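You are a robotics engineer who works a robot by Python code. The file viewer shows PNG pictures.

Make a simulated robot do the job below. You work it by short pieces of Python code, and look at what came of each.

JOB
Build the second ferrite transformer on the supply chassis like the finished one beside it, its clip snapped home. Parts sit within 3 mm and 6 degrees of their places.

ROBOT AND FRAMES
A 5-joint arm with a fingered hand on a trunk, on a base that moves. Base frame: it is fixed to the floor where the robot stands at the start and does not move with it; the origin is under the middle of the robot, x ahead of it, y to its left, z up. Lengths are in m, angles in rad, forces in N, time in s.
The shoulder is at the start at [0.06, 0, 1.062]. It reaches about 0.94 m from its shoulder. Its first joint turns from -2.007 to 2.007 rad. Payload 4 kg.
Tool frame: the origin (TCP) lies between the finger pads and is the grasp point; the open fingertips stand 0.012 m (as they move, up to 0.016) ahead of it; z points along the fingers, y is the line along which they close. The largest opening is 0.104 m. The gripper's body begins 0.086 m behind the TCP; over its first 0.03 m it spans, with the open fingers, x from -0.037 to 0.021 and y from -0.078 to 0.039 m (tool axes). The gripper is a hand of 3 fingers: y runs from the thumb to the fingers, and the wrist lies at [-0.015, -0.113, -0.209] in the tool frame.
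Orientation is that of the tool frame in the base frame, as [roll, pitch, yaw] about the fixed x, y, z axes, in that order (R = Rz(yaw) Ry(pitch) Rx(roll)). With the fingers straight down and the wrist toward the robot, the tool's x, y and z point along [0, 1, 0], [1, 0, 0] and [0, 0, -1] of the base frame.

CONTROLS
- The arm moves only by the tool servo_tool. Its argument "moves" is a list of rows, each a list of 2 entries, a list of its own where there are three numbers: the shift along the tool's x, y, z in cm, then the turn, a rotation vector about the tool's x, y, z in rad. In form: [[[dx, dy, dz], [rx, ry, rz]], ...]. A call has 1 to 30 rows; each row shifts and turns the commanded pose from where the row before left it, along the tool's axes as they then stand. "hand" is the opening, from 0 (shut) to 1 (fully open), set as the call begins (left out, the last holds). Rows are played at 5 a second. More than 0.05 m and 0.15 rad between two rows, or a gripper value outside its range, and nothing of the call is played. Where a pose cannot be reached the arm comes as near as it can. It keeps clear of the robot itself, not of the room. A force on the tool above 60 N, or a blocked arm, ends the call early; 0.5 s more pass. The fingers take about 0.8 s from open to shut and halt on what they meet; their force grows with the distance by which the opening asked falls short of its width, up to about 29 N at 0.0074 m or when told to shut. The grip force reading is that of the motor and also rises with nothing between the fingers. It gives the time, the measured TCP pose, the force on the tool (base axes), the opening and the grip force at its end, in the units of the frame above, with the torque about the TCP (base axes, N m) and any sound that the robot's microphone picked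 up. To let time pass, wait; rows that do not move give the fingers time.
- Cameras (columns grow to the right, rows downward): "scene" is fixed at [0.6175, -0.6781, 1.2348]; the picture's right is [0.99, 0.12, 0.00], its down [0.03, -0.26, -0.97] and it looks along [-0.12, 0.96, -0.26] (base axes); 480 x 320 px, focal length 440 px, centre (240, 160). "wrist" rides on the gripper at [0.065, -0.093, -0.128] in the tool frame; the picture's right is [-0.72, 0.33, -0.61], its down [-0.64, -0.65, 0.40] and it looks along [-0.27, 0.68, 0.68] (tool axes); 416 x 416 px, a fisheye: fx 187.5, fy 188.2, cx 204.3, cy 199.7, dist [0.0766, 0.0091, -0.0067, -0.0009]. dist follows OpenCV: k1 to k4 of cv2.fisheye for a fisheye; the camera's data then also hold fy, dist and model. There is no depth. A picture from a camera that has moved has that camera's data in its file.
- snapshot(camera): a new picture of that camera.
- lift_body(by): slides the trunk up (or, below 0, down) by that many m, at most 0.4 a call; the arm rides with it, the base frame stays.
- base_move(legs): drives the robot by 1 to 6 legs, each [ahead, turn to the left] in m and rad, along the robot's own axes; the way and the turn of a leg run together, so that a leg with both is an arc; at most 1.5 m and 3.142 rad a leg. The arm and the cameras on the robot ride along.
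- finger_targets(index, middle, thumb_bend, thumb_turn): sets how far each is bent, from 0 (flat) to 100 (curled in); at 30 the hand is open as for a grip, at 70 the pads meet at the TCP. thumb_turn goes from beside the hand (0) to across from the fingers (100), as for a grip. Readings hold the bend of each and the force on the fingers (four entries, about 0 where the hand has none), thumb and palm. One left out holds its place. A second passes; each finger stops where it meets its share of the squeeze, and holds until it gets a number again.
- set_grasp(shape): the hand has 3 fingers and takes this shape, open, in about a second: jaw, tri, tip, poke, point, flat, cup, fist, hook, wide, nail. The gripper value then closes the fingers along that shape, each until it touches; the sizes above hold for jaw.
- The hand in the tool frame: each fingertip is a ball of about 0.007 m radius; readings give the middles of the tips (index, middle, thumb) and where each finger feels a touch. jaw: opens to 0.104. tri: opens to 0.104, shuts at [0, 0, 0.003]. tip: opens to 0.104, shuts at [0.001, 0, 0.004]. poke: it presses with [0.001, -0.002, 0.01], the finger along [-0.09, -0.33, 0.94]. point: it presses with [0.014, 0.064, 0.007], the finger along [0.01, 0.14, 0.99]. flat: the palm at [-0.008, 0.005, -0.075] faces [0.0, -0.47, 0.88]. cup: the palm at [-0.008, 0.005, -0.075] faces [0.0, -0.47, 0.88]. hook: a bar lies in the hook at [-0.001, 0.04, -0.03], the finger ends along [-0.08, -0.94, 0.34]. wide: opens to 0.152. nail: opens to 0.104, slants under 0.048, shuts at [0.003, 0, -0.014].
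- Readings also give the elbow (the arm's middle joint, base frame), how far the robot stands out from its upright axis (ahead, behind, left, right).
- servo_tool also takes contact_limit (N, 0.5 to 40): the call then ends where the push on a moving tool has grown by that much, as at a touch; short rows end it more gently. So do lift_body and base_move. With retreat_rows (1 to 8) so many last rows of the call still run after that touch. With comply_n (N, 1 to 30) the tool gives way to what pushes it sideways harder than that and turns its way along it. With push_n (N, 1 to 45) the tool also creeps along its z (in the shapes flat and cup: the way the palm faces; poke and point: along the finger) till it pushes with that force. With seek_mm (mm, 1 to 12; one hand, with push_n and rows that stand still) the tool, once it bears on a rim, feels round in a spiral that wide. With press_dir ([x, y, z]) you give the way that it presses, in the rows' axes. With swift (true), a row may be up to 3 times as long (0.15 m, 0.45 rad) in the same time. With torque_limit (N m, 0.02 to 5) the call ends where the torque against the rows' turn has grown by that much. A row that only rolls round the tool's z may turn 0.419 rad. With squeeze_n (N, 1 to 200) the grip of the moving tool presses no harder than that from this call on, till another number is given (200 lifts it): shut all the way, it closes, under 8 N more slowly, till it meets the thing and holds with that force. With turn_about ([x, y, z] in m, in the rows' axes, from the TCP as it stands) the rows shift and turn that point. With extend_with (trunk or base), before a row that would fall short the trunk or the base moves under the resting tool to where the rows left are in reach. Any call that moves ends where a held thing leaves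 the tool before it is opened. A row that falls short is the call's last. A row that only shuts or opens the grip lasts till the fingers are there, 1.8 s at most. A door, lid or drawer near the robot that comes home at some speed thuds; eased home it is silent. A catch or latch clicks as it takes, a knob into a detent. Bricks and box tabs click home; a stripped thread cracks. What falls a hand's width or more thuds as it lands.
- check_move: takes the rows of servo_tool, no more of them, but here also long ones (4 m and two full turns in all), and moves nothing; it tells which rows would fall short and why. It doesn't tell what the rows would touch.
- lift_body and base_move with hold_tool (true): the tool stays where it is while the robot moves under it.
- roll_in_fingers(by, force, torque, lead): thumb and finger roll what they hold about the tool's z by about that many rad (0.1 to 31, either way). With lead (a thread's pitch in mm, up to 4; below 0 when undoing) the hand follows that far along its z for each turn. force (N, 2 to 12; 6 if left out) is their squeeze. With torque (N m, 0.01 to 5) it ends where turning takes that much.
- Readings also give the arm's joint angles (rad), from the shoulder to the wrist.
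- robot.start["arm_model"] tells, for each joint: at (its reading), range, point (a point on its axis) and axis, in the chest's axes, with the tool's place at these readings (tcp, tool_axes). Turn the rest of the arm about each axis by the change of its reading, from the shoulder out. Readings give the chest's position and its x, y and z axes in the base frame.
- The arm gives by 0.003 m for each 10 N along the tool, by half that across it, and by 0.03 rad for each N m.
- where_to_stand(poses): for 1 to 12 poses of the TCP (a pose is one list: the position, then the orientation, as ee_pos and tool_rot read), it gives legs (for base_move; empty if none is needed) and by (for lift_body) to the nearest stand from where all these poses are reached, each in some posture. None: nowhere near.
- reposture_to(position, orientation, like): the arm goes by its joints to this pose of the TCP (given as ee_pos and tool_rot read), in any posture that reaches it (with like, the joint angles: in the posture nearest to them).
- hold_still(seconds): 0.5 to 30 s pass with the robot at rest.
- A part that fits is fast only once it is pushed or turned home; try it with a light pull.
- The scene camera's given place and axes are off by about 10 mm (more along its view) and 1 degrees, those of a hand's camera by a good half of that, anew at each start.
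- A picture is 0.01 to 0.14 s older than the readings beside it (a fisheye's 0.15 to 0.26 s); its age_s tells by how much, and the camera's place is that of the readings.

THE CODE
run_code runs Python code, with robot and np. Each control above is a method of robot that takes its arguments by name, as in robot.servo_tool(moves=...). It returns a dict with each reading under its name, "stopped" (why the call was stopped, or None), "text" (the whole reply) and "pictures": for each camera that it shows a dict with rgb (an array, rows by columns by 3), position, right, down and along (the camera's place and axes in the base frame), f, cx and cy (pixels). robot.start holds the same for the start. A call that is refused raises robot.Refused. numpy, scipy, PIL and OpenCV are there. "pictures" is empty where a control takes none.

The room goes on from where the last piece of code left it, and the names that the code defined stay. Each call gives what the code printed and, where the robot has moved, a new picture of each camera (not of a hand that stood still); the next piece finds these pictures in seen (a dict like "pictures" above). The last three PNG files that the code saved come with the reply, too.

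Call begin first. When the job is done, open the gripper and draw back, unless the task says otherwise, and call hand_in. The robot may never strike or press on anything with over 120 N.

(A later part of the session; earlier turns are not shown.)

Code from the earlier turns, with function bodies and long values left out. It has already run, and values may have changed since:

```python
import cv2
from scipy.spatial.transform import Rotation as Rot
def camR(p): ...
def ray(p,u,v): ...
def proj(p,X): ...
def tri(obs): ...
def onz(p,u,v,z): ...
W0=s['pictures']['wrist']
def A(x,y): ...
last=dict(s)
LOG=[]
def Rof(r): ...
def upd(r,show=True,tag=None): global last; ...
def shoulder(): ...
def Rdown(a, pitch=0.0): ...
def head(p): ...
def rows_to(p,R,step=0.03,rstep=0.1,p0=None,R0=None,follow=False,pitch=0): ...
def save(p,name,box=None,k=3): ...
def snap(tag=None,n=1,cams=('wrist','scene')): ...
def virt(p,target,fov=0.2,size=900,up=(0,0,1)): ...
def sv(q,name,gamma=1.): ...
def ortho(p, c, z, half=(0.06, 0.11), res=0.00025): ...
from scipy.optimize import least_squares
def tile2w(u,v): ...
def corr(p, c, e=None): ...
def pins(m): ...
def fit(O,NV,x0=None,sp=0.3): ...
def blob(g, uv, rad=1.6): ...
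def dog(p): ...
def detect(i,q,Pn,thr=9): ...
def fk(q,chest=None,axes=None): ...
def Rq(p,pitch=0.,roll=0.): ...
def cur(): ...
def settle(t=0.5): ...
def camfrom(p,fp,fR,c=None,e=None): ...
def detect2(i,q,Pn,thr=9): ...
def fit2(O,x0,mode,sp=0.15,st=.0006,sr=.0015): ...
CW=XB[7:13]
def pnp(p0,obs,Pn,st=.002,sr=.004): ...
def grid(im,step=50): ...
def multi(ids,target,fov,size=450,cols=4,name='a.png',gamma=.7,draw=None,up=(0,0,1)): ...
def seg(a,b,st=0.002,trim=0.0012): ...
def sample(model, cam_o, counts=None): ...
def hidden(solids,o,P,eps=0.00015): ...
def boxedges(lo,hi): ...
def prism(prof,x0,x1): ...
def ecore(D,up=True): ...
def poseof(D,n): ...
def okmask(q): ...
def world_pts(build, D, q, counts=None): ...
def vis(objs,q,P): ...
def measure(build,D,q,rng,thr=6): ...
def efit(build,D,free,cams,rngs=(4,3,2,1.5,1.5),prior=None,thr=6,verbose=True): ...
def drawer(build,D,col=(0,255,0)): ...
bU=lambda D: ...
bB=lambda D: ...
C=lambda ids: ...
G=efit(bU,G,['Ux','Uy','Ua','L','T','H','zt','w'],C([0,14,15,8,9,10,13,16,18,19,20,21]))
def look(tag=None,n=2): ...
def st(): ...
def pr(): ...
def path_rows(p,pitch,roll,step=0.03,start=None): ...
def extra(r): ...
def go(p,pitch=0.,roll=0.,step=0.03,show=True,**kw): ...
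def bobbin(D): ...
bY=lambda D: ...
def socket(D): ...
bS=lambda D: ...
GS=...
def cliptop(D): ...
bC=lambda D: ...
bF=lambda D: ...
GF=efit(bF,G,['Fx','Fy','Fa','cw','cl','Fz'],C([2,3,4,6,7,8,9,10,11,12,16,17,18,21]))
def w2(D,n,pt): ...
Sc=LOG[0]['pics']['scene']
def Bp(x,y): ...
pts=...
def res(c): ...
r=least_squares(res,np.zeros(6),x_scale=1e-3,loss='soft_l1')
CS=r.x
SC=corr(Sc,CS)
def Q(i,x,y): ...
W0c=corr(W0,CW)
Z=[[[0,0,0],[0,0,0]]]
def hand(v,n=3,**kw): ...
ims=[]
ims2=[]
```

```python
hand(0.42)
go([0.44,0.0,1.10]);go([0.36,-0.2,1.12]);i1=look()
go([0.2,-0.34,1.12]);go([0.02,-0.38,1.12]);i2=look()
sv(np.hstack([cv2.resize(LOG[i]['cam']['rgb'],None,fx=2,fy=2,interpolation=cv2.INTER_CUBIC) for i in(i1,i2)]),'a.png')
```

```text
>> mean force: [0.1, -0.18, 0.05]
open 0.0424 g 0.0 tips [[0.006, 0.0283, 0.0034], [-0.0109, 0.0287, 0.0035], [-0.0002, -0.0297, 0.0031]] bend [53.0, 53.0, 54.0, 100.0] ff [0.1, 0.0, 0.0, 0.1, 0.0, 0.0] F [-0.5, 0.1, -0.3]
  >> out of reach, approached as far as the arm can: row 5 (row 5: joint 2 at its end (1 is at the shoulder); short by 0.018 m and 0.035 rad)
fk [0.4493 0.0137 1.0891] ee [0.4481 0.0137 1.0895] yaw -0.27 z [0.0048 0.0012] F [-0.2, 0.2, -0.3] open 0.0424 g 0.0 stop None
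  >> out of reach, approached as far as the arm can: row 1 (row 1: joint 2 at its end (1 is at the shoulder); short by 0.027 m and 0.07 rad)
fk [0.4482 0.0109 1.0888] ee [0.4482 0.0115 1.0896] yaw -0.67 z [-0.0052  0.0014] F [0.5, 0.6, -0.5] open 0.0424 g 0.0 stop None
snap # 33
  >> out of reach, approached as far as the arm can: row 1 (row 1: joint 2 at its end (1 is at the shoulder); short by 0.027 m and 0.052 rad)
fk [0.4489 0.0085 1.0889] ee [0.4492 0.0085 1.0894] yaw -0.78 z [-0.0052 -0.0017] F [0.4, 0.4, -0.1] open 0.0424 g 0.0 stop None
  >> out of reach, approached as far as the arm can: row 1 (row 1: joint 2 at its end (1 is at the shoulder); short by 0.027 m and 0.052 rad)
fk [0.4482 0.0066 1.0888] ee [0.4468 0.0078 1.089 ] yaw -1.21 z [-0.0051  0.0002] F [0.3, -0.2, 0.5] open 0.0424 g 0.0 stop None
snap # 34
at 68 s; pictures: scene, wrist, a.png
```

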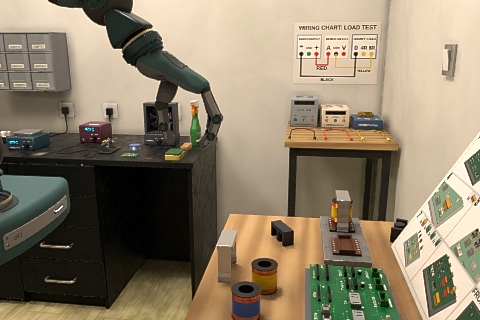

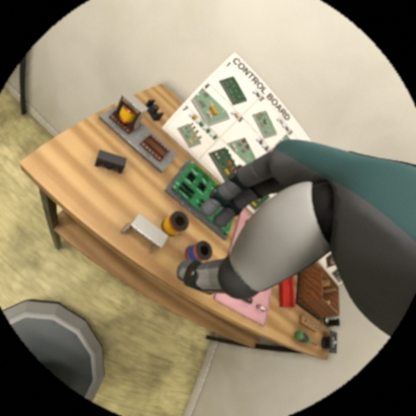

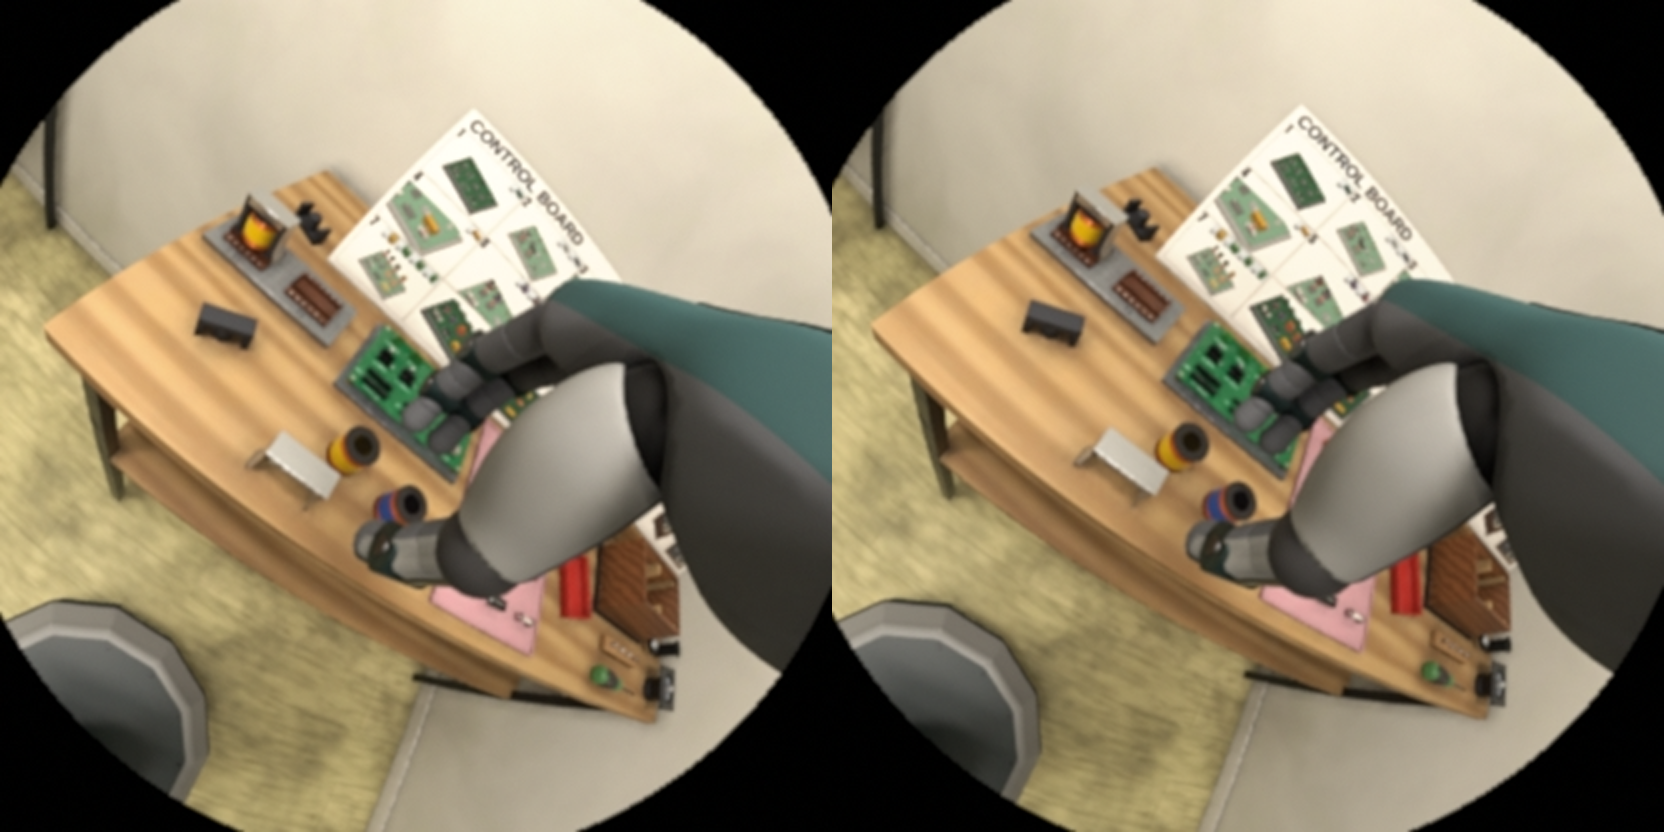

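```python
print('wall',onz(LOG[34]['cam'],216,341,0),onz(LOG[34]['cam'],192,410,0))
go([0.53,0.0,1.04]);settle()
r=upd(robot.base_move(legs=[[0,np.radians(74)]]),False);print(r['text'])
def arc(p,pitch=0.,roll=0.,step=0.04,**kw):
    # move in cylindrical coordinates about the shoulder
    p0,R0=cur();pt0,ro0=pr();sh=shoulder();p=np.array(p,float)
    cy=lambda P:np.array([np.hypot(*(P-sh)[:2]),np.arctan2(*(P-sh)[1::-1]),P[2]])
    a,b=cy(p0),cy(p)
    n=int(max(1,np.ceil(np.linalg.norm([b[0]-a[0],(b[1]-a[1])*max(a[0],b[0]),b[2]-a[2]])/step),np.ceil((abs(pitch-pt0)+abs(roll-ro0)+abs(b[1]-a[1]))/0.11)))
    rows=[];pc=p0;Rc=R0
    for i in range(1,n+1):
        f=i/n;c=a+(b-a)*f;pn=np.array([sh[0]+c[0]*np.cos(c[1]),sh[1]+c[0]*np.sin(c[1]),c[2]]);Rn=Rq(pn,pt0+(pitch-pt0)*f,ro0+(roll-ro0)*f)
        rows.append([(Rc.T@(pn-pc)*100).tolist(),Rot.from_matrix(Rc.T@Rn).as_rotvec().tolist()]);pc=pn;Rc=Rn
    r=upd(robot.servo_tool(moves=rows,**kw),False);extra(r);st();return r
st()
```

```text
wall [ 0.4873 -1.0106  0.    ] [-0.0521 -1.0102  0.    ]
fk [0.5288 0.0005 1.0397] ee [ 0.5285 -0.0002  1.0411] yaw -2.01 z [-0.0049  0.0032] F [-0.4, -0.2, 0.0] open 0.0424 g 0.0 stop None
time: 72.9
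ee_pos: [0.1394, 0.5091, 1.0419]
tool_rot: [-3.138, 0.0, 2.844]
force: [1.0, -0.1, 0.5]
moment: [-0.03, 0.02, 0.01]
opening: 0.0424
grasp_force: 0.1
shape: jaw
bend: [53.0, 53.0, 54.0, 100.0]
finger forces: [0.1, 0.0, 0.0, 0.1, 0.0, 0.1]
fingertips: [[0.006, 0.0283, 0.0034], [-0.0109, 0.0287, 0.0035], [-0.0002, -0.0297, 0.0031]]
joint angles: [0.033, -0.016, 0.0, 2.128, 0.0, 0.387, -0.002]
elbow: [0.0229, 0.0885, 1.3997]
trunk travel left (down, up): [-0.575, 0.415]
robot x, y, heading: [0.0006, 0.0012, 1.309]
stands out: [0.592, 0.286, 0.326, 0.326]
chest position: [-0.0, -0.0002, 1.0608]
chest axes: [[0.2635, 0.9647, 0.0001], [-0.9647, 0.2635, -0.0001], [-0.0001, -0.0001, 1.0]]
fk [0.1397 0.5091 1.0406] ee [0.1394 0.5091 1.0419] yaw 72.92 z [ 0.0002 -0.0033] F [1.0, -0.1, 0.5] open 0.0424 g 0.1 stop None
at 73 s; pictures: scene, wrist
```

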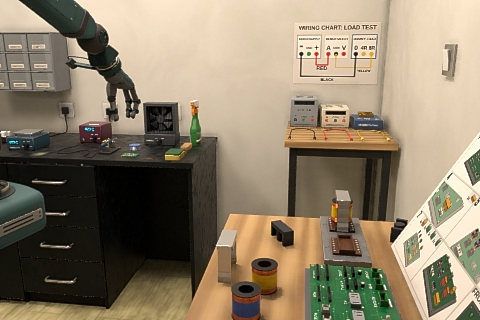

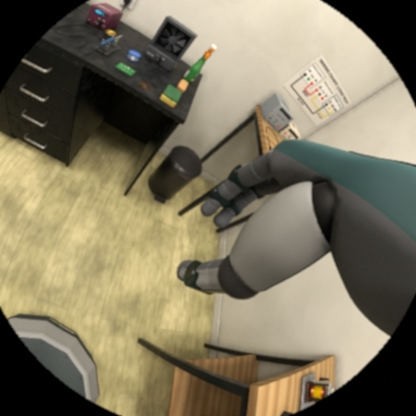

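```python
def need(p,a):
    sh=shoulder()[:2];h=np.array(last['chest axes'][0])[:2];n=np.array([-np.sin(a),np.cos(a)])
    d=(n@(np.array(p)[:2]-sh)-0.015)/(n@h)
    return d,np.linalg.norm(np.array(p)[:2]-sh-d*h)
def drive(d,**kw):
    r=upd(robot.base_move(legs=[[float(d),0]],**kw),False);extra(r);print('chest',r['chest position'],'heading',np.degrees(np.arctan2(*r['chest axes'][0][1::-1])),r['robot x, y, heading'],r['stopped']);st()
arc([0.50,-0.10,1.04])
d,rr=need([G['Bx'],G['By']],G['Ba']);print(d,rr)
drive(d)
print(need([G['Bx'],G['By']],G['Ba']),np.degrees(head([G['Bx'],G['By']])))
```

```text
fk [ 0.501  -0.0996  1.0412] ee [ 0.501  -0.0976  1.0427] yaw -19.75 z [0.0019 0.0007] F [-0.1, -0.4, 0.5] open 0.0424 g 0.1 stop None
0.43330199817774795 0.7617244003988921
chest [0.113, 0.4182, 1.0624] heading 74.895126412466 [0.1139, 0.4157, 1.304] None
fk [0.6133 0.3202 1.0429] ee [0.6145 0.3202 1.0417] yaw -19.53 z [ 0.0013 -0.0015] F [-1.0, 0.6, 0.3] open 0.0424 g 0.1 stop None
(np.float64(0.00017534892710089958), np.float64(0.763942934119335)) -22.758107502008034
at 80 s; pictures: scene, wrist
```

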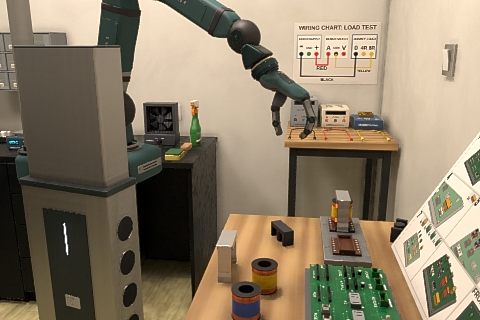

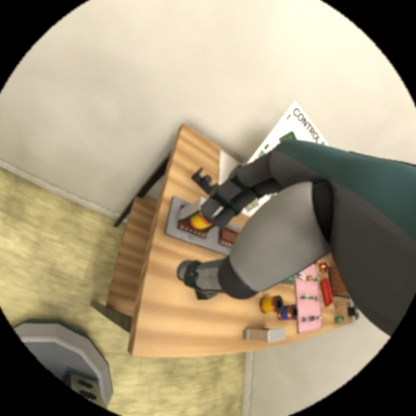

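```python
go([0.76,0.20,1.0]);i1=look()
go([0.815,0.20,0.965]);i2=look()
for i in(i1,i2):
    D=efit(bB,dict(G,Bz=0.848),['Bx','By','Ba'],C([i]))
    D2=efit(bF,G,['Fx','Fy','Fa'],C([i]))
D=efit(bB,dict(G,Bz=0.848),['Bx','By','Bz','Ba'],C([i1,i2]))
multi([i1,i2],[0.838,0.195,0.865],0.14,size=600,cols=2,name='a.png',draw=drawer(bB,D));print(last['chest position'],last['joint angles'])
```

```text
fk [0.7613 0.2018 0.9994] ee [0.7605 0.2018 0.999 ] yaw -24.78 z [0.0002 0.0011] F [0.2, 0.1, -0.1] open 0.0424 g 0.1 stop None
snap # 35
fk [0.8139 0.1988 0.9651] ee [0.8138 0.1981 0.9644] yaw -23.43 z [-0.0016  0.0041] F [0.2, 0.1, -0.5] open 0.0424 g 0.1 stop None
snap # 36
n 182 med px 0.09 Bx=0.8391(0.1) By=0.1957(0.1) Ba=-0.3999(5.3)
n 58 med px 0.40 Fx=0.7240(0.2) Fy=0.2141(0.2) Fa=-0.0278(8.8)
n 160 med px 0.07 Bx=0.8396(0.1) By=0.1944(0.1) Ba=-0.4002(5.0)
n 73 med px 0.24 Fx=0.7239(0.1) Fy=0.2129(0.1) Fa=-0.0190(3.9)
n 342 med px 0.15 Bx=0.8391(0.2) By=0.1955(0.1) Bz=0.8485(0.4) Ba=-0.4022(4.3)
[0.1137, 0.4177, 1.062] [1.712, 0.846, 0.0, 1.07, 0.0, 0.581, 0.005]
at 84 s; pictures: scene, wrist, a.png
```

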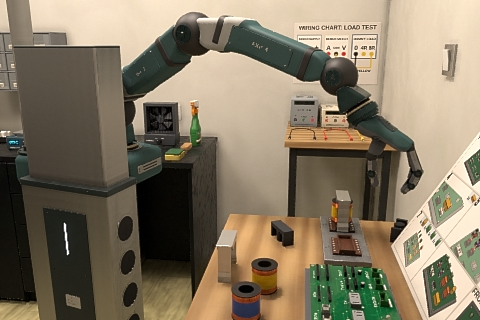

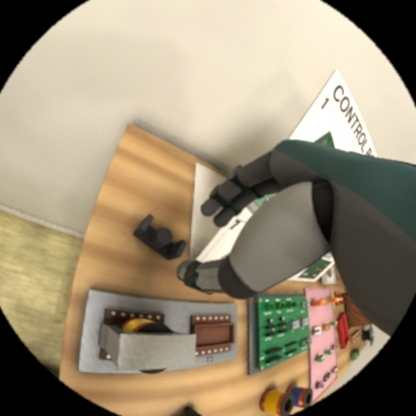

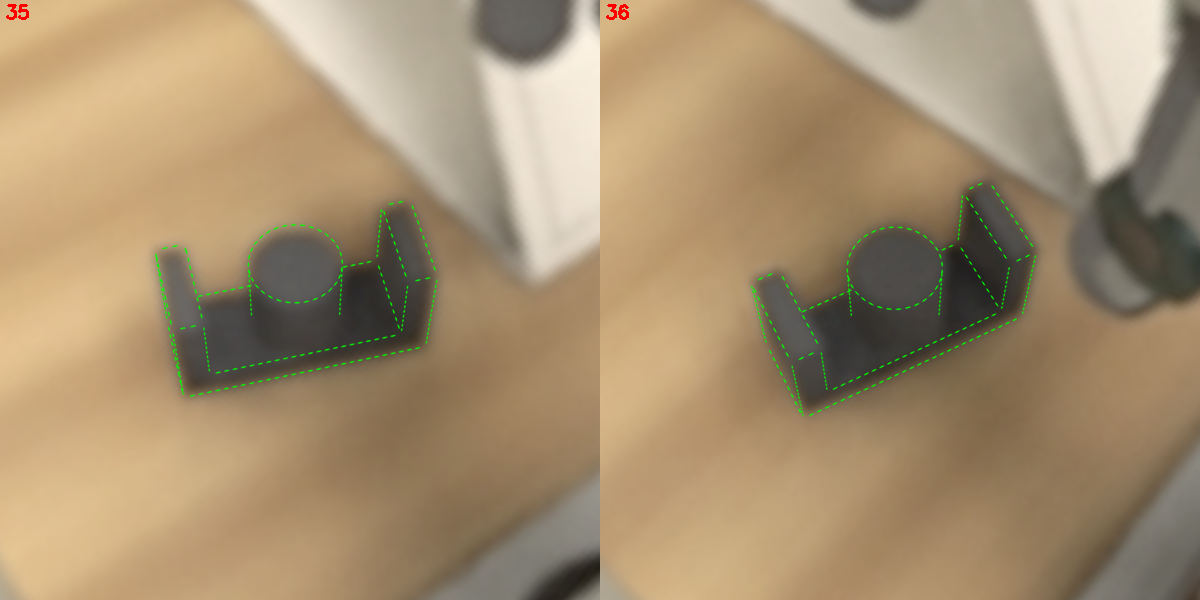

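```python
def dirs(a): return np.array([-np.sin(a),np.cos(a),0]),np.array([np.cos(a),np.sin(a),0])
ex,ey=dirs(head([0.8393,0.195]))
Bc=np.array([0.8393,0.195,0]);tgt=Bc+0.0025*ex-0.001*ey
go([tgt[0],tgt[1],0.935],step=0.015,contact_limit=4)
go([tgt[0],tgt[1],0.897],step=0.01,contact_limit=4)
i1=look()
def intool(i,D,n):
    L=LOG[i];p,R=poseof(D,n);return L['fR'].T@(p-L['fp']),L['fR'].T@R
D=efit(bB,dict(G,Bz=0.8485),['Bx','By','Ba'],C([i1]));print(intool(i1,D,'B'))
def tipsdraw(i):
    L=LOG[i]
    def f(im,q):
        for t in L['r']['fingertips']:
            X=L['fp']+L['fR']@np.array(t);a=(X-q['position']);a/=np.linalg.norm(a);u=np.cross(a,[0,0,1]);u/=np.linalg.norm(u);v=np.cross(a,u)
            pts=proj(q,X+0.007*np.array([np.cos(t)*u+np.sin(t)*v for t in np.linspace(0,6.28,30)]));cv2.polylines(im,[pts.round().astype(np.int32)],True,(0,128,255),1)
    return f
def scn(i): q=dict(SC);q['rgb']=LOG[i]['pics']['scene']['rgb'];q.pop('spl',None);return q
def both(*fs): return lambda im,q:[f(im,q) for f in fs]
multi([i1,scn(i1)],[0.838,0.195,0.875],0.14,size=700,cols=2,name='a.png',draw=both(drawer(bB,D),tipsdraw(i1)));
```

```text
fk [0.84   0.1971 0.9343] ee [0.8409 0.1971 0.9346] yaw -22.05 z [-0.0047 -0.0046] F [0.3, 0.5, -0.4] open 0.0424 g 0.1 stop None
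fk [0.8393 0.1978 0.8978] ee [0.8399 0.1975 0.8979] yaw -22.65 z [0.0019 0.0012] F [-0.5, -0.3, -0.4] open 0.0424 g 0.0 stop None
snap # 37
n 118 med px 0.11 Bx=0.8389(0.1) By=0.1946(0.1) Ba=-0.4001(4.7)
(array([-0.0032,  0.0005,  0.0498]), array([[-0.0049,  1.    ,  0.0018],
       [ 1.    ,  0.0049,  0.0036],
       [ 0.0035,  0.0019, -1.    ]]))
at 88 s; pictures: scene, wrist, a.png
```

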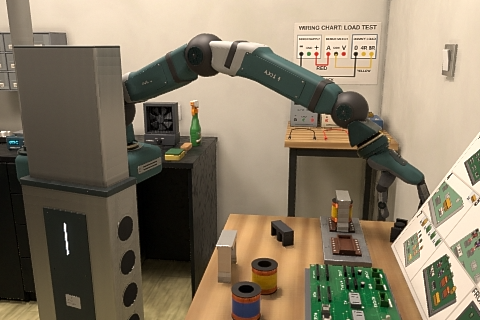

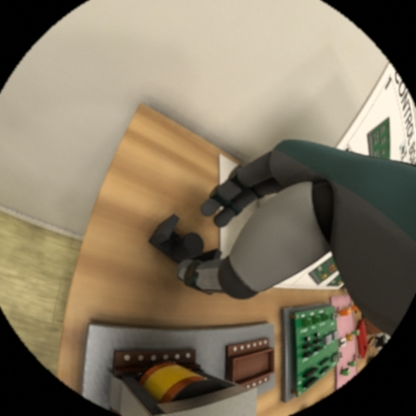

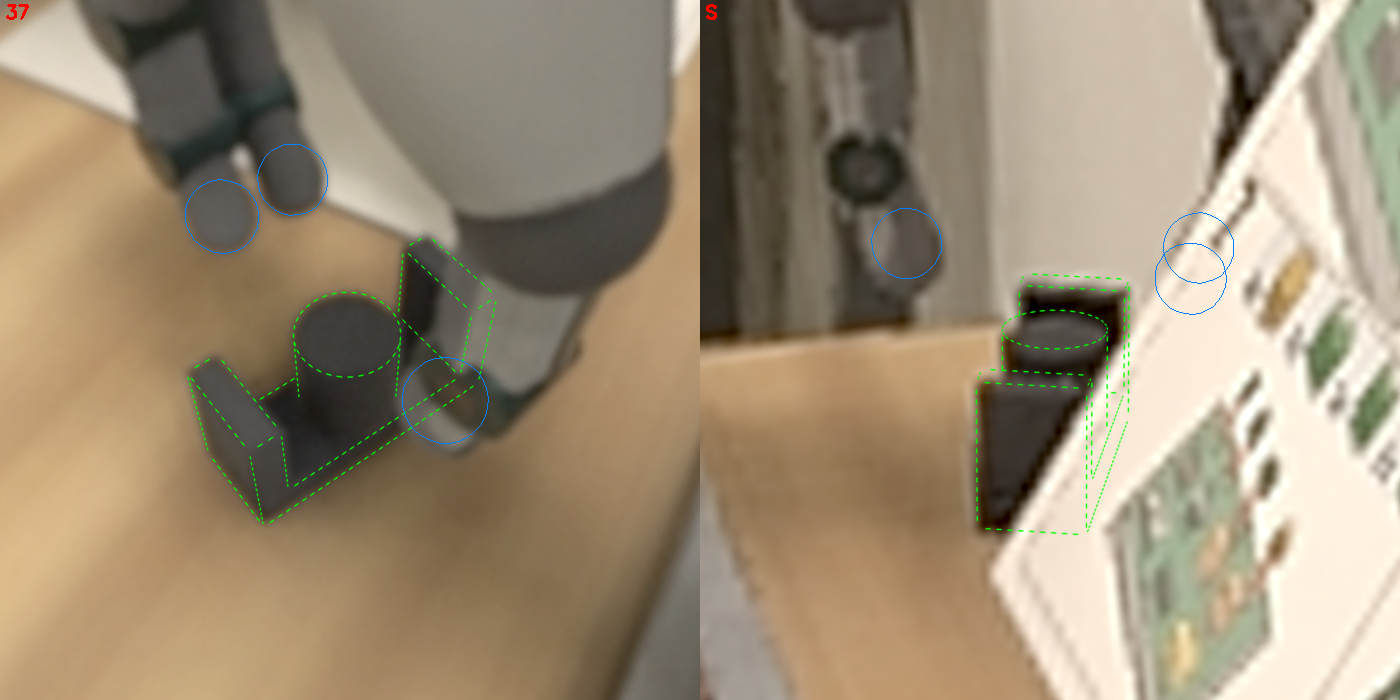

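```python
def rel(d,n=1,rot=(0,0,0),show=True,pad=0,**kw):
    # d in m along the tool axes
    r=upd(robot.servo_tool(moves=[[(np.array(d)*100/n).tolist(),(np.array(rot)/n).tolist()]]*n+Z*pad,**kw),False);extra(r)
    if show: st()
    return r
rel([-0.0007,0,0.025],4,contact_limit=3)
hand(0,n=6,squeeze_n=16)
i1=look();print(last['text'])
D=efit(bB,dict(G,Bz=0.8485),['Bx','By','Ba'],C([i1]));print(intool(i1,D,'B'))
multi([i1,scn(i1)],[0.838,0.195,0.875],0.14,size=700,cols=2,name='a.png',draw=both(drawer(bB,D),tipsdraw(i1)));
```

```text
fk [0.8392 0.1963 0.8734] ee [0.8391 0.1961 0.875 ] yaw -22.72 z [0.0028 0.0001] F [-0.5, 0.0, 0.3] open 0.0424 g 0.2 stop None
  >> mean force: [0.14, 0.13, 0.07]
  >> touch: [[0.0026, 0.009, 0.0035], [-0.0082, 0.0081, 0.0043], [-0.0012, -0.0111, 0.0032]]
open 0.0156 g 11.0 tips [[0.0062, 0.0127, 0.0042], [-0.0113, 0.0116, 0.0042], [-0.0003, -0.0159, 0.0031]] bend [66.0, 66.0, 63.0, 100.0] ff [6.0, 3.6, 0.0, 0.0, 9.3, 0.0] F [0.3, 0.0, 0.6]
snap # 38
time: 92.8
ee_pos: [0.8385, 0.1958, 0.8737]
tool_rot: [3.137, 0.0, 1.173]
force: [-0.1, 0.5, 0.4]
mean force: [-0.22, 0.13, 0.12]
moment: [-0.02, 0.01, 0.0]
opening: 0.0156
grasp_force: 11.5
shape: jaw
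bend: [66.0, 66.0, 63.0, 100.0]
finger forces: [6.1, 3.6, 0.1, 0.1, 9.3, 0.0]
fingertips: [[0.0062, 0.0127, 0.0042], [-0.0113, 0.0116, 0.0042], [-0.0003, -0.0159, 0.0031]]
touch: [[0.0024, 0.0091, 0.0039], [-0.0083, 0.0077, 0.0044], [-0.0009, -0.011, 0.0024]]
joint angles: [1.702, 1.044, 0.0, 0.969, 0.0, 0.48, 0.002]
elbow: [0.4177, 0.3559, 1.1991]
trunk travel left (down, up): [-0.575, 0.415]
robot x, y, heading: [0.1139, 0.4157, 1.304]
stands out: [0.286, 0.286, 0.326, 0.81]
chest position: [0.1137, 0.4177, 1.062]
chest axes: [[0.2606, 0.9655, 0.0], [-0.9655, 0.2606, 0.0003], [0.0003, -0.0001, 1.0]]
n 66 med px 0.06 Bx=0.8388(0.2) By=0.1937(0.2) Ba=-0.3993(10.8)
(array([-0.0025,  0.0005,  0.0248]), array([[-0.0029,  1.    ,  0.0012],
       [ 1.    ,  0.0029,  0.0024],
       [ 0.0024,  0.0012, -1.    ]]))
at 93 s; pictures: scene, wrist, a.png
```

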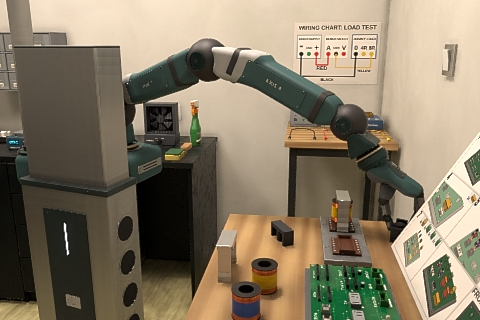

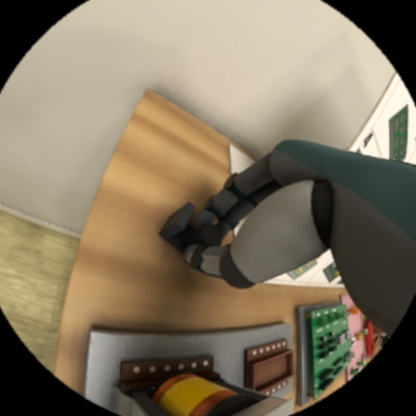

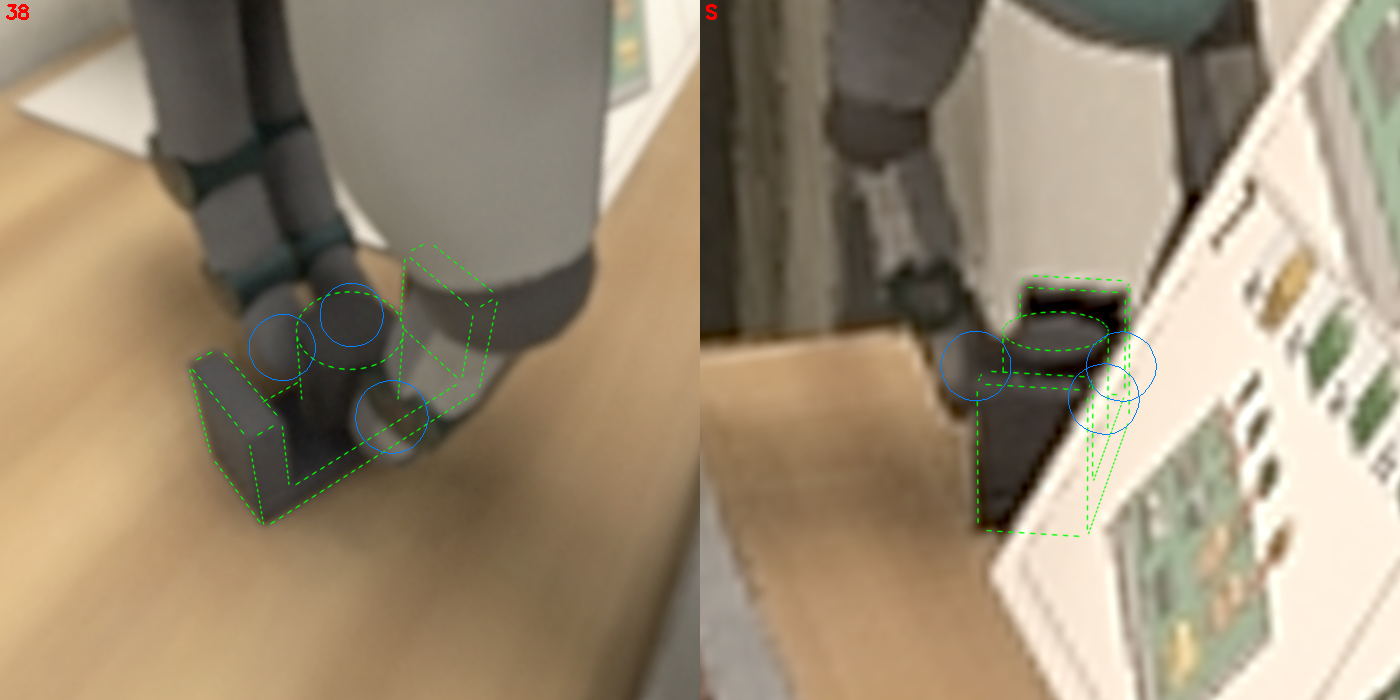

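```python
rel([0,0,-0.02],4,hand=0,squeeze_n=22,pad=2)
i1=look();print(last['text'])
def toolcam(i):
    # wrist camera in the tool frame (no arm noise)
    return camfrom(LOG[i]['pics']['wrist'],np.zeros(3),np.eye(3))
def worldcam_tool(q,i):
    L=LOG[i];q=dict(q);q['position']=L['fR'].T@(q['position']-L['fp']);q['right'],q['down'],q['along']=(L['fR'].T@camR(q)).T;return q
F0=np.array([[0,1,0],[1,0,0],[0,0,-1.]])  # object frame -> tool frame when aligned
def hpose(D): return np.array([D['hx'],D['hy'],D['hz']]),F0@Rot.from_euler('xyz',[D['hrx'],D['hry'],D['ha']]).as_matrix()
bHB=lambda D:[(ecore(D,True),*hpose(D))]
H=dict(G,hx=-0.0025,hy=0.0005,hz=0.0248,hrx=0,hry=0,ha=0)
q=toolcam(i1)
multi([q],[0,0,0.01],0.10,size=800,cols=1,name='a.png',draw=drawer(bHB,H),up=(0,0,-1),gamma=.6)
d=np.abs(LOG[i1]['pics']['wrist']['rgb'].astype(int)-LOG[i1-1]['pics']['wrist']['rgb']).clip(0,60)*4
sv(cv2.resize(d[180:290,140:250].astype(np.uint8),None,fx=6,fy=6),'b.png')
```

```text
>> mean force: [0.08, 0.11, -1.01]
  >> touch: [-, [-0.0113, 0.0074, 0.0049], -]
fk [0.84   0.1976 0.8932] ee [0.84   0.1976 0.8935] yaw -22.65 z [0.0029 0.0007] F [0.2, 0.7, -1.2] open 0.0064 g 22.2 stop None
snap # 39
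time: 95.0
ee_pos: [0.84, 0.1977, 0.8934]
tool_rot: [3.137, 0.0, 1.173]
force: [-0.7, 0.8, -1.7]
mean force: [0.06, -0.06, -0.89]
moment: [0.05, 0.0, 0.01]
opening: 0.0048
grasp_force: 21.5
shape: jaw
bend: [72.0, 67.0, 67.0, 100.0]
finger forces: [0.1, 8.9, 0.0, 0.0, 0.0, 0.0]
fingertips: [[0.0039, 0.002, 0.0006], [-0.0119, 0.0104, 0.0046], [0.0039, -0.0079, 0.0007]]
touch: [-, [-0.0117, 0.006, 0.0051], -]
joint angles: [1.7, 1.018, 0.0, 0.96, 0.0, 0.515, 0.003]
elbow: [0.4148, 0.3558, 1.2103]
trunk travel left (down, up): [-0.575, 0.415]
robot x, y, heading: [0.1139, 0.4157, 1.304]
stands out: [0.286, 0.286, 0.326, 0.808]
chest position: [0.1137, 0.4177, 1.062]
chest axes: [[0.2606, 0.9655, 0.0], [-0.9655, 0.2606, 0.0003], [0.0003, -0.0001, 1.0]]
at 95 s; pictures: scene, wrist, a.png, b.png
```

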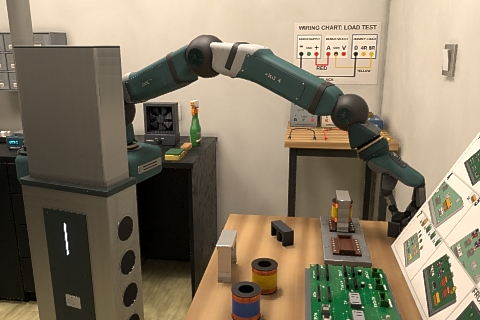

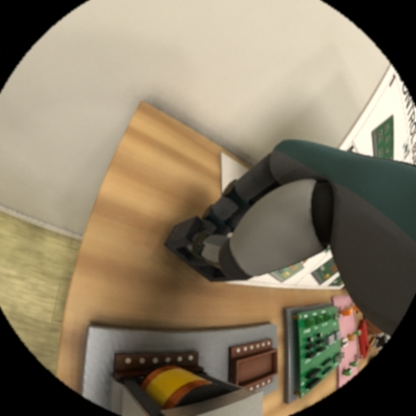

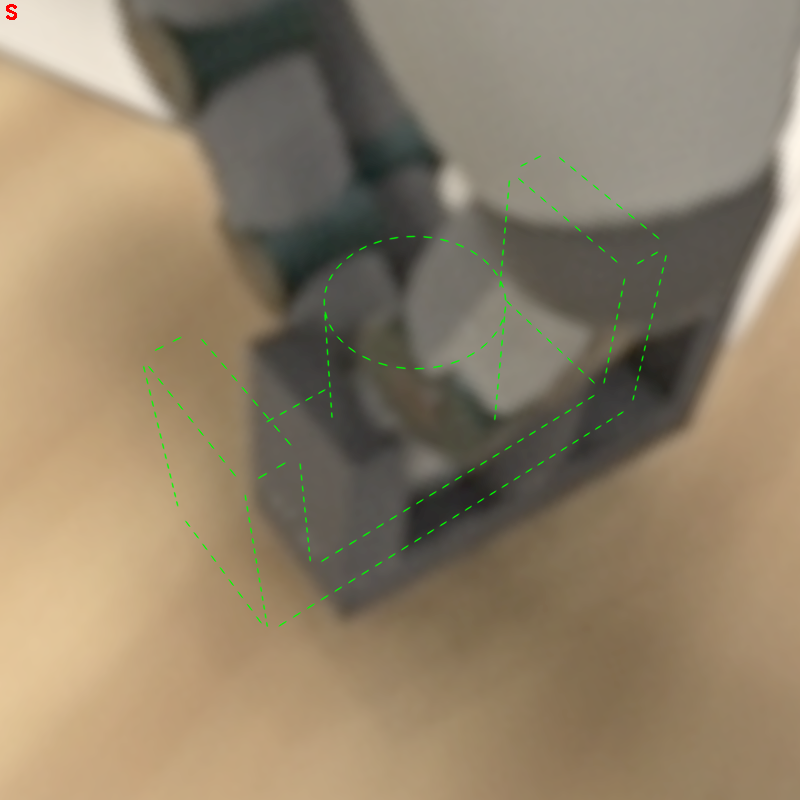

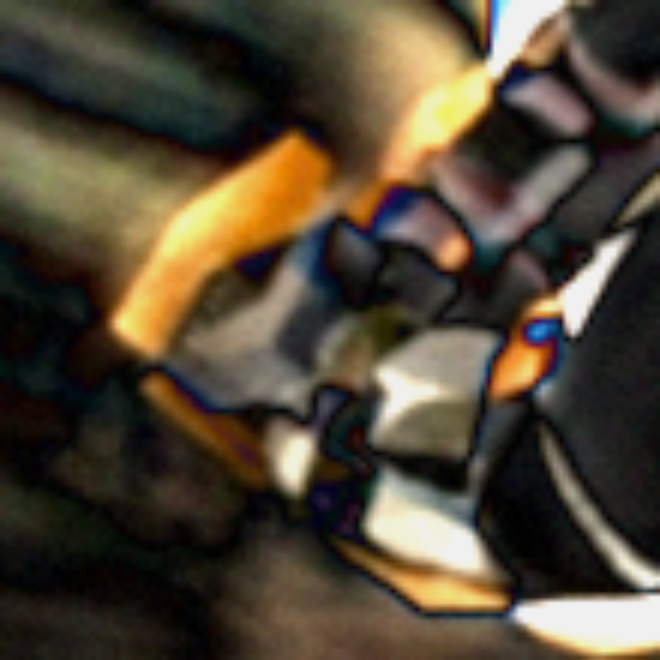

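```python
q=toolcam(39)
def polymask(q,polys):
    m=okmask({k:v for k,v in q.items() if k!='mask'})*0
    for P in polys: cv2.fillPoly(m,[np.round(np.array(P)).astype(np.int32)],1)
    return m
qv=virt(q,[0,0,0.01],0.10,800,(0,0,-1))
def v2px(qv,q,pts): return np.array([proj(q,ray(qv,*p)[0]+ray(qv,*p)[1])[0] for p in pts])
# corner correspondences: object frame x across (toward fingers), y along (left +)
l,t=0.0299,0.01085
cor=[((-t,l,0),(341,618)),((t,l,0),(254,500)),((t,l,.031),(249,345)),((-t,l,.031),(352,463)),((-t,-l,0),(692,425))]
def res(x):
    D=dict(H);D.update(zip(['hx','hy','hz','hrx','hry','ha'],x));p,R=hpose(D)
    return np.r_[(proj(qv,np.array([c[0] for c in cor])@R.T+p)-np.array([c[1] for c in cor])).ravel()/3,x[3:]/0.5]
r=least_squares(res,[-0.012,-0.004,0.025,0,0,0],x_scale=1e-3);print(r.x,r.fun)
H1=dict(H);H1.update(zip(['hx','hy','hz','hrx','hry','ha'],r.x))
qs=worldcam_tool(scn(39),39)
multi([q,qs],[0,0,0.01],0.11,size=800,cols=2,name='a.png',draw=drawer(bHB,H1),up=(0,0,-1),gamma=.6);
```

```text
[-0.012  -0.0028  0.0298  0.0706  0.0001 -0.0265] [ 0.859   0.1808  0.5646  0.1687 -0.2689 -1.476  -0.4342  0.8991 -0.6765  0.2368  0.1411  0.0002 -0.0531]
at 95 s; pictures: a.png
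```

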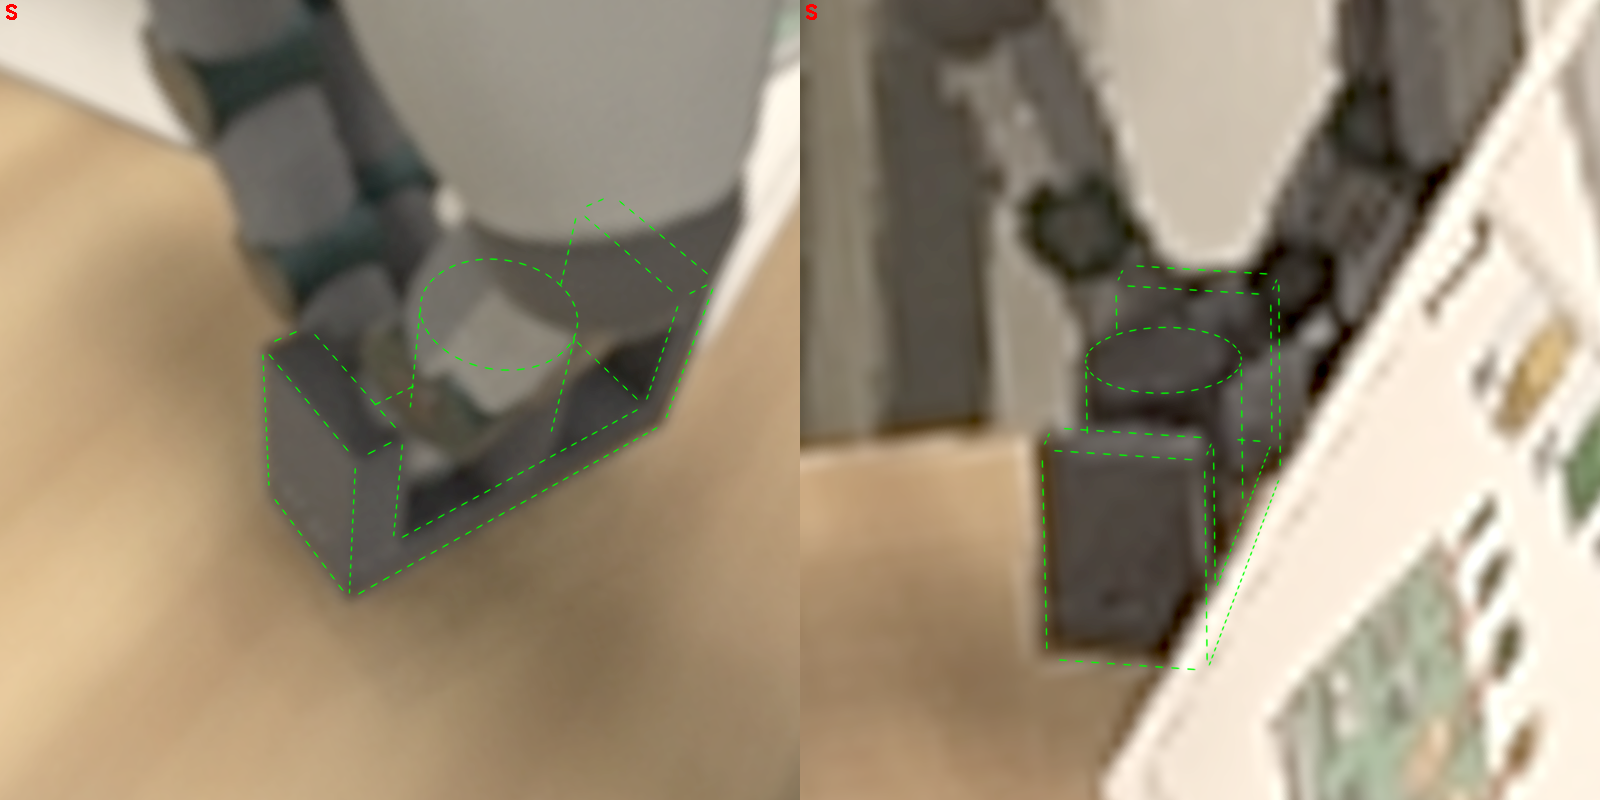

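```python
p,R=cur()
go(p+ex*0.016+[0,0,-0.008],step=0.004,contact_limit=3)
rel([0,0,0.009],6,contact_limit=2.5)
settle();print(last['text'])
```

```text
>> touch: [-, [-0.0102, 0.0034, 0.004], -]
fk [0.8455 0.2111 0.8847] ee [0.8469 0.2123 0.886 ] yaw -21.65 z [0.0033 0.0019] F [-0.3, 0.5, -1.5] open 0.0042 g 21.9 stop None
  >> touch: [-, [-0.0099, 0.0018, 0.0039], -]
fk [0.8454 0.2111 0.8777] ee [0.8445 0.2104 0.8762] yaw -21.64 z [0.0062 0.0007] F [1.1, 0.3, -0.5] open 0.0041 g 22.0 stop None
time: 98.4
ee_pos: [0.8444, 0.2102, 0.8761]
tool_rot: [3.139, -0.003, 1.194]
force: [0.0, 1.1, -0.6]
mean force: [0.12, 0.4, 0.22]
moment: [-0.04, 0.0, 0.04]
opening: 0.0041
grasp_force: 21.5
shape: jaw
bend: [72.0, 70.0, 68.0, 100.0]
finger forces: [0.1, 7.6, 0.1, 0.1, 0.1, 0.1]
fingertips: [[0.0027, 0.0022, 0.0], [-0.0097, 0.0071, 0.0044], [0.0035, -0.0066, 0.0014]]
touch: [-, [-0.0092, 0.0026, 0.0038], -]
joint angles: [1.681, 1.038, 0.0, 0.969, 0.0, 0.483, 0.005]
elbow: [0.4203, 0.3594, 1.2022]
trunk travel left (down, up): [-0.575, 0.415]
robot x, y, heading: [0.1139, 0.4157, 1.304]
stands out: [0.286, 0.286, 0.326, 0.807]
chest position: [0.1137, 0.4177, 1.062]
chest axes: [[0.2605, 0.9655, 0.0], [-0.9655, 0.2605, 0.0002], [0.0002, 0.0, 1.0]]
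at 98 s; pictures: scene, wrist
```

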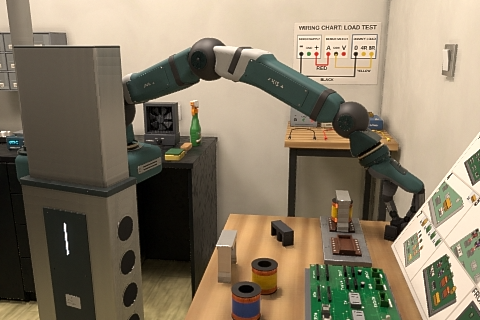

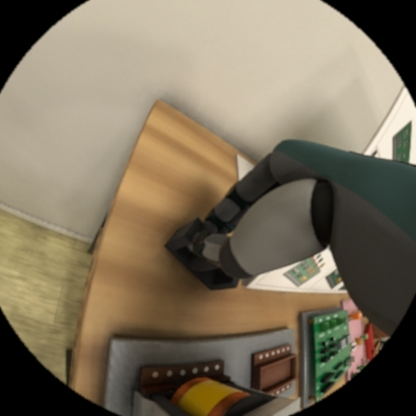

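```python
hand(0.12,2);hand(0.25,2);hand(0.42,3)
i0=look()
rel([0,0,-0.03],3,contact_limit=3);i1=look()
D=efit(bB,dict(G,Bz=0.8485,Bx=0.838,By=0.197),['Bx','By','Ba'],C([i1]),rngs=(6,5,4,3,2,1.5));print(intool(i1,D,'B'))
multi([i0,i1,scn(i1)],[0.838,0.195,0.875],0.14,size=600,cols=3,name='a.png',draw=both(drawer(bB,D)));
```

```text
>> mean force: [0.51, -0.03, 0.29]
  >> touch: [-, -, [-0.0013, -0.0162, 0.0013]]
open 0.0134 g 0.1 tips [[0.0055, 0.0127, 0.004], [-0.0112, 0.013, 0.004], [-0.0012, -0.016, 0.0033]] bend [65.0, 65.0, 65.0, 100.0] ff [0.0, 0.0, 0.0, 0.0, 7.9, 0.0] F [0.5, -0.7, 1.7]
  >> mean force: [0.96, -0.37, 1.63]
  >> touch: [-, -, [0.0003, -0.024, 0.0009]]
open 0.0269 g 0.0 tips [[0.0057, 0.0202, 0.0036], [-0.0105, 0.0202, 0.0041], [0.0, -0.0237, 0.0027]] bend [60.0, 60.0, 59.0, 100.0] ff [0.1, 0.0, 0.1, 0.1, 8.0, 0.1] F [0.7, -0.5, 2.2]
  >> mean force: [0.22, -0.24, 1.41]
  >> touch: [-, -, [-0.0006, -0.0324, 0.0016]]
open 0.0454 g 0.0 tips [[0.0057, 0.0293, 0.0036], [-0.0111, 0.029, 0.004], [0.0, -0.0312, 0.0022]] bend [53.0, 53.0, 52.0, 100.0] ff [0.1, 0.0, 0.0, 0.0, 8.4, 0.0] F [-0.1, 0.0, 2.2]
snap # 40
  >> touch: [-, -, [-0.0001, -0.0318, 0.0014]]
fk [0.8455 0.2111 0.9054] ee [0.8456 0.2122 0.9049] yaw -21.74 z [0.0037 0.003 ] F [0.6, -0.9, -1.0] open 0.0439 g 0.1 stop None
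snap # 41
n 26 med px 0.11 Bx=0.8418(0.2) By=0.1968(0.6) Ba=-0.2996(24.1)
(array([-0.0149,  0.0017,  0.0568]), array([[ 0.0797,  0.9969,  0.0042],
       [ 0.9969, -0.0797,  0.0024],
       [ 0.0027,  0.004 , -1.    ]]))
at 106 s; pictures: scene, wrist, a.png
```

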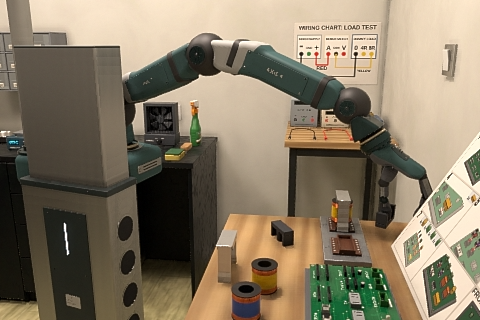

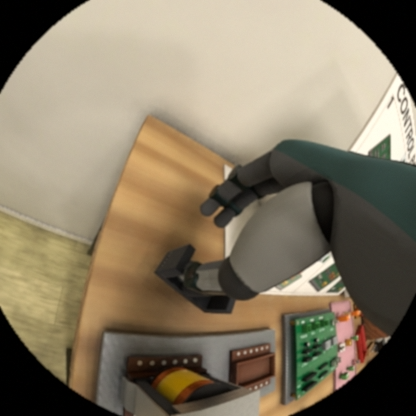

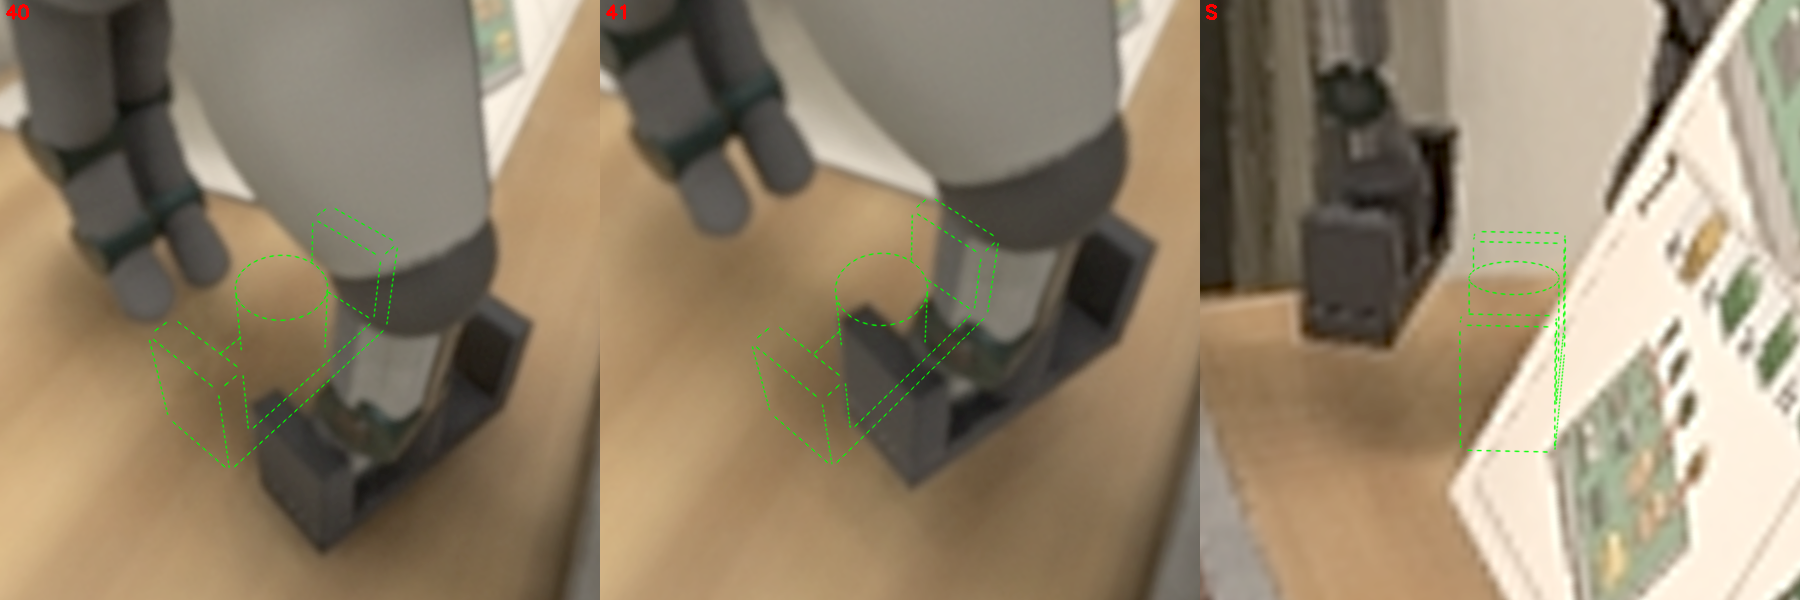

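```python
q=toolcam(41)
H2=dict(H1,hx=-0.016,hy=-0.028,hz=0.029,hrx=0,hry=0,ha=0)
qs=worldcam_tool(scn(41),41)
multi([q,qs],[-0.01,-0.028,0.01],0.11,size=800,cols=2,name='a.png',draw=drawer(bHB,H2),up=(0,0,-1),gamma=.6)
rel([0,0,0.022],5,contact_limit=3);i1=look();print(last['finger forces'],last['mean force'])
```

```text
>> touch: [-, -, [0.0002, -0.0302, 0.002]]
fk [0.845  0.2113 0.8852] ee [0.8451 0.211  0.8848] yaw -21.65 z [0.0052 0.0012] F [0.1, 0.6, -0.9] open 0.0406 g 0.0 stop None
snap # 42
[0.0, 0.1, 0.0, 0.1, 7.8, 0.0] [-0.04, -0.26, -1.02]
at 108 s; pictures: scene, wrist, a.png
```

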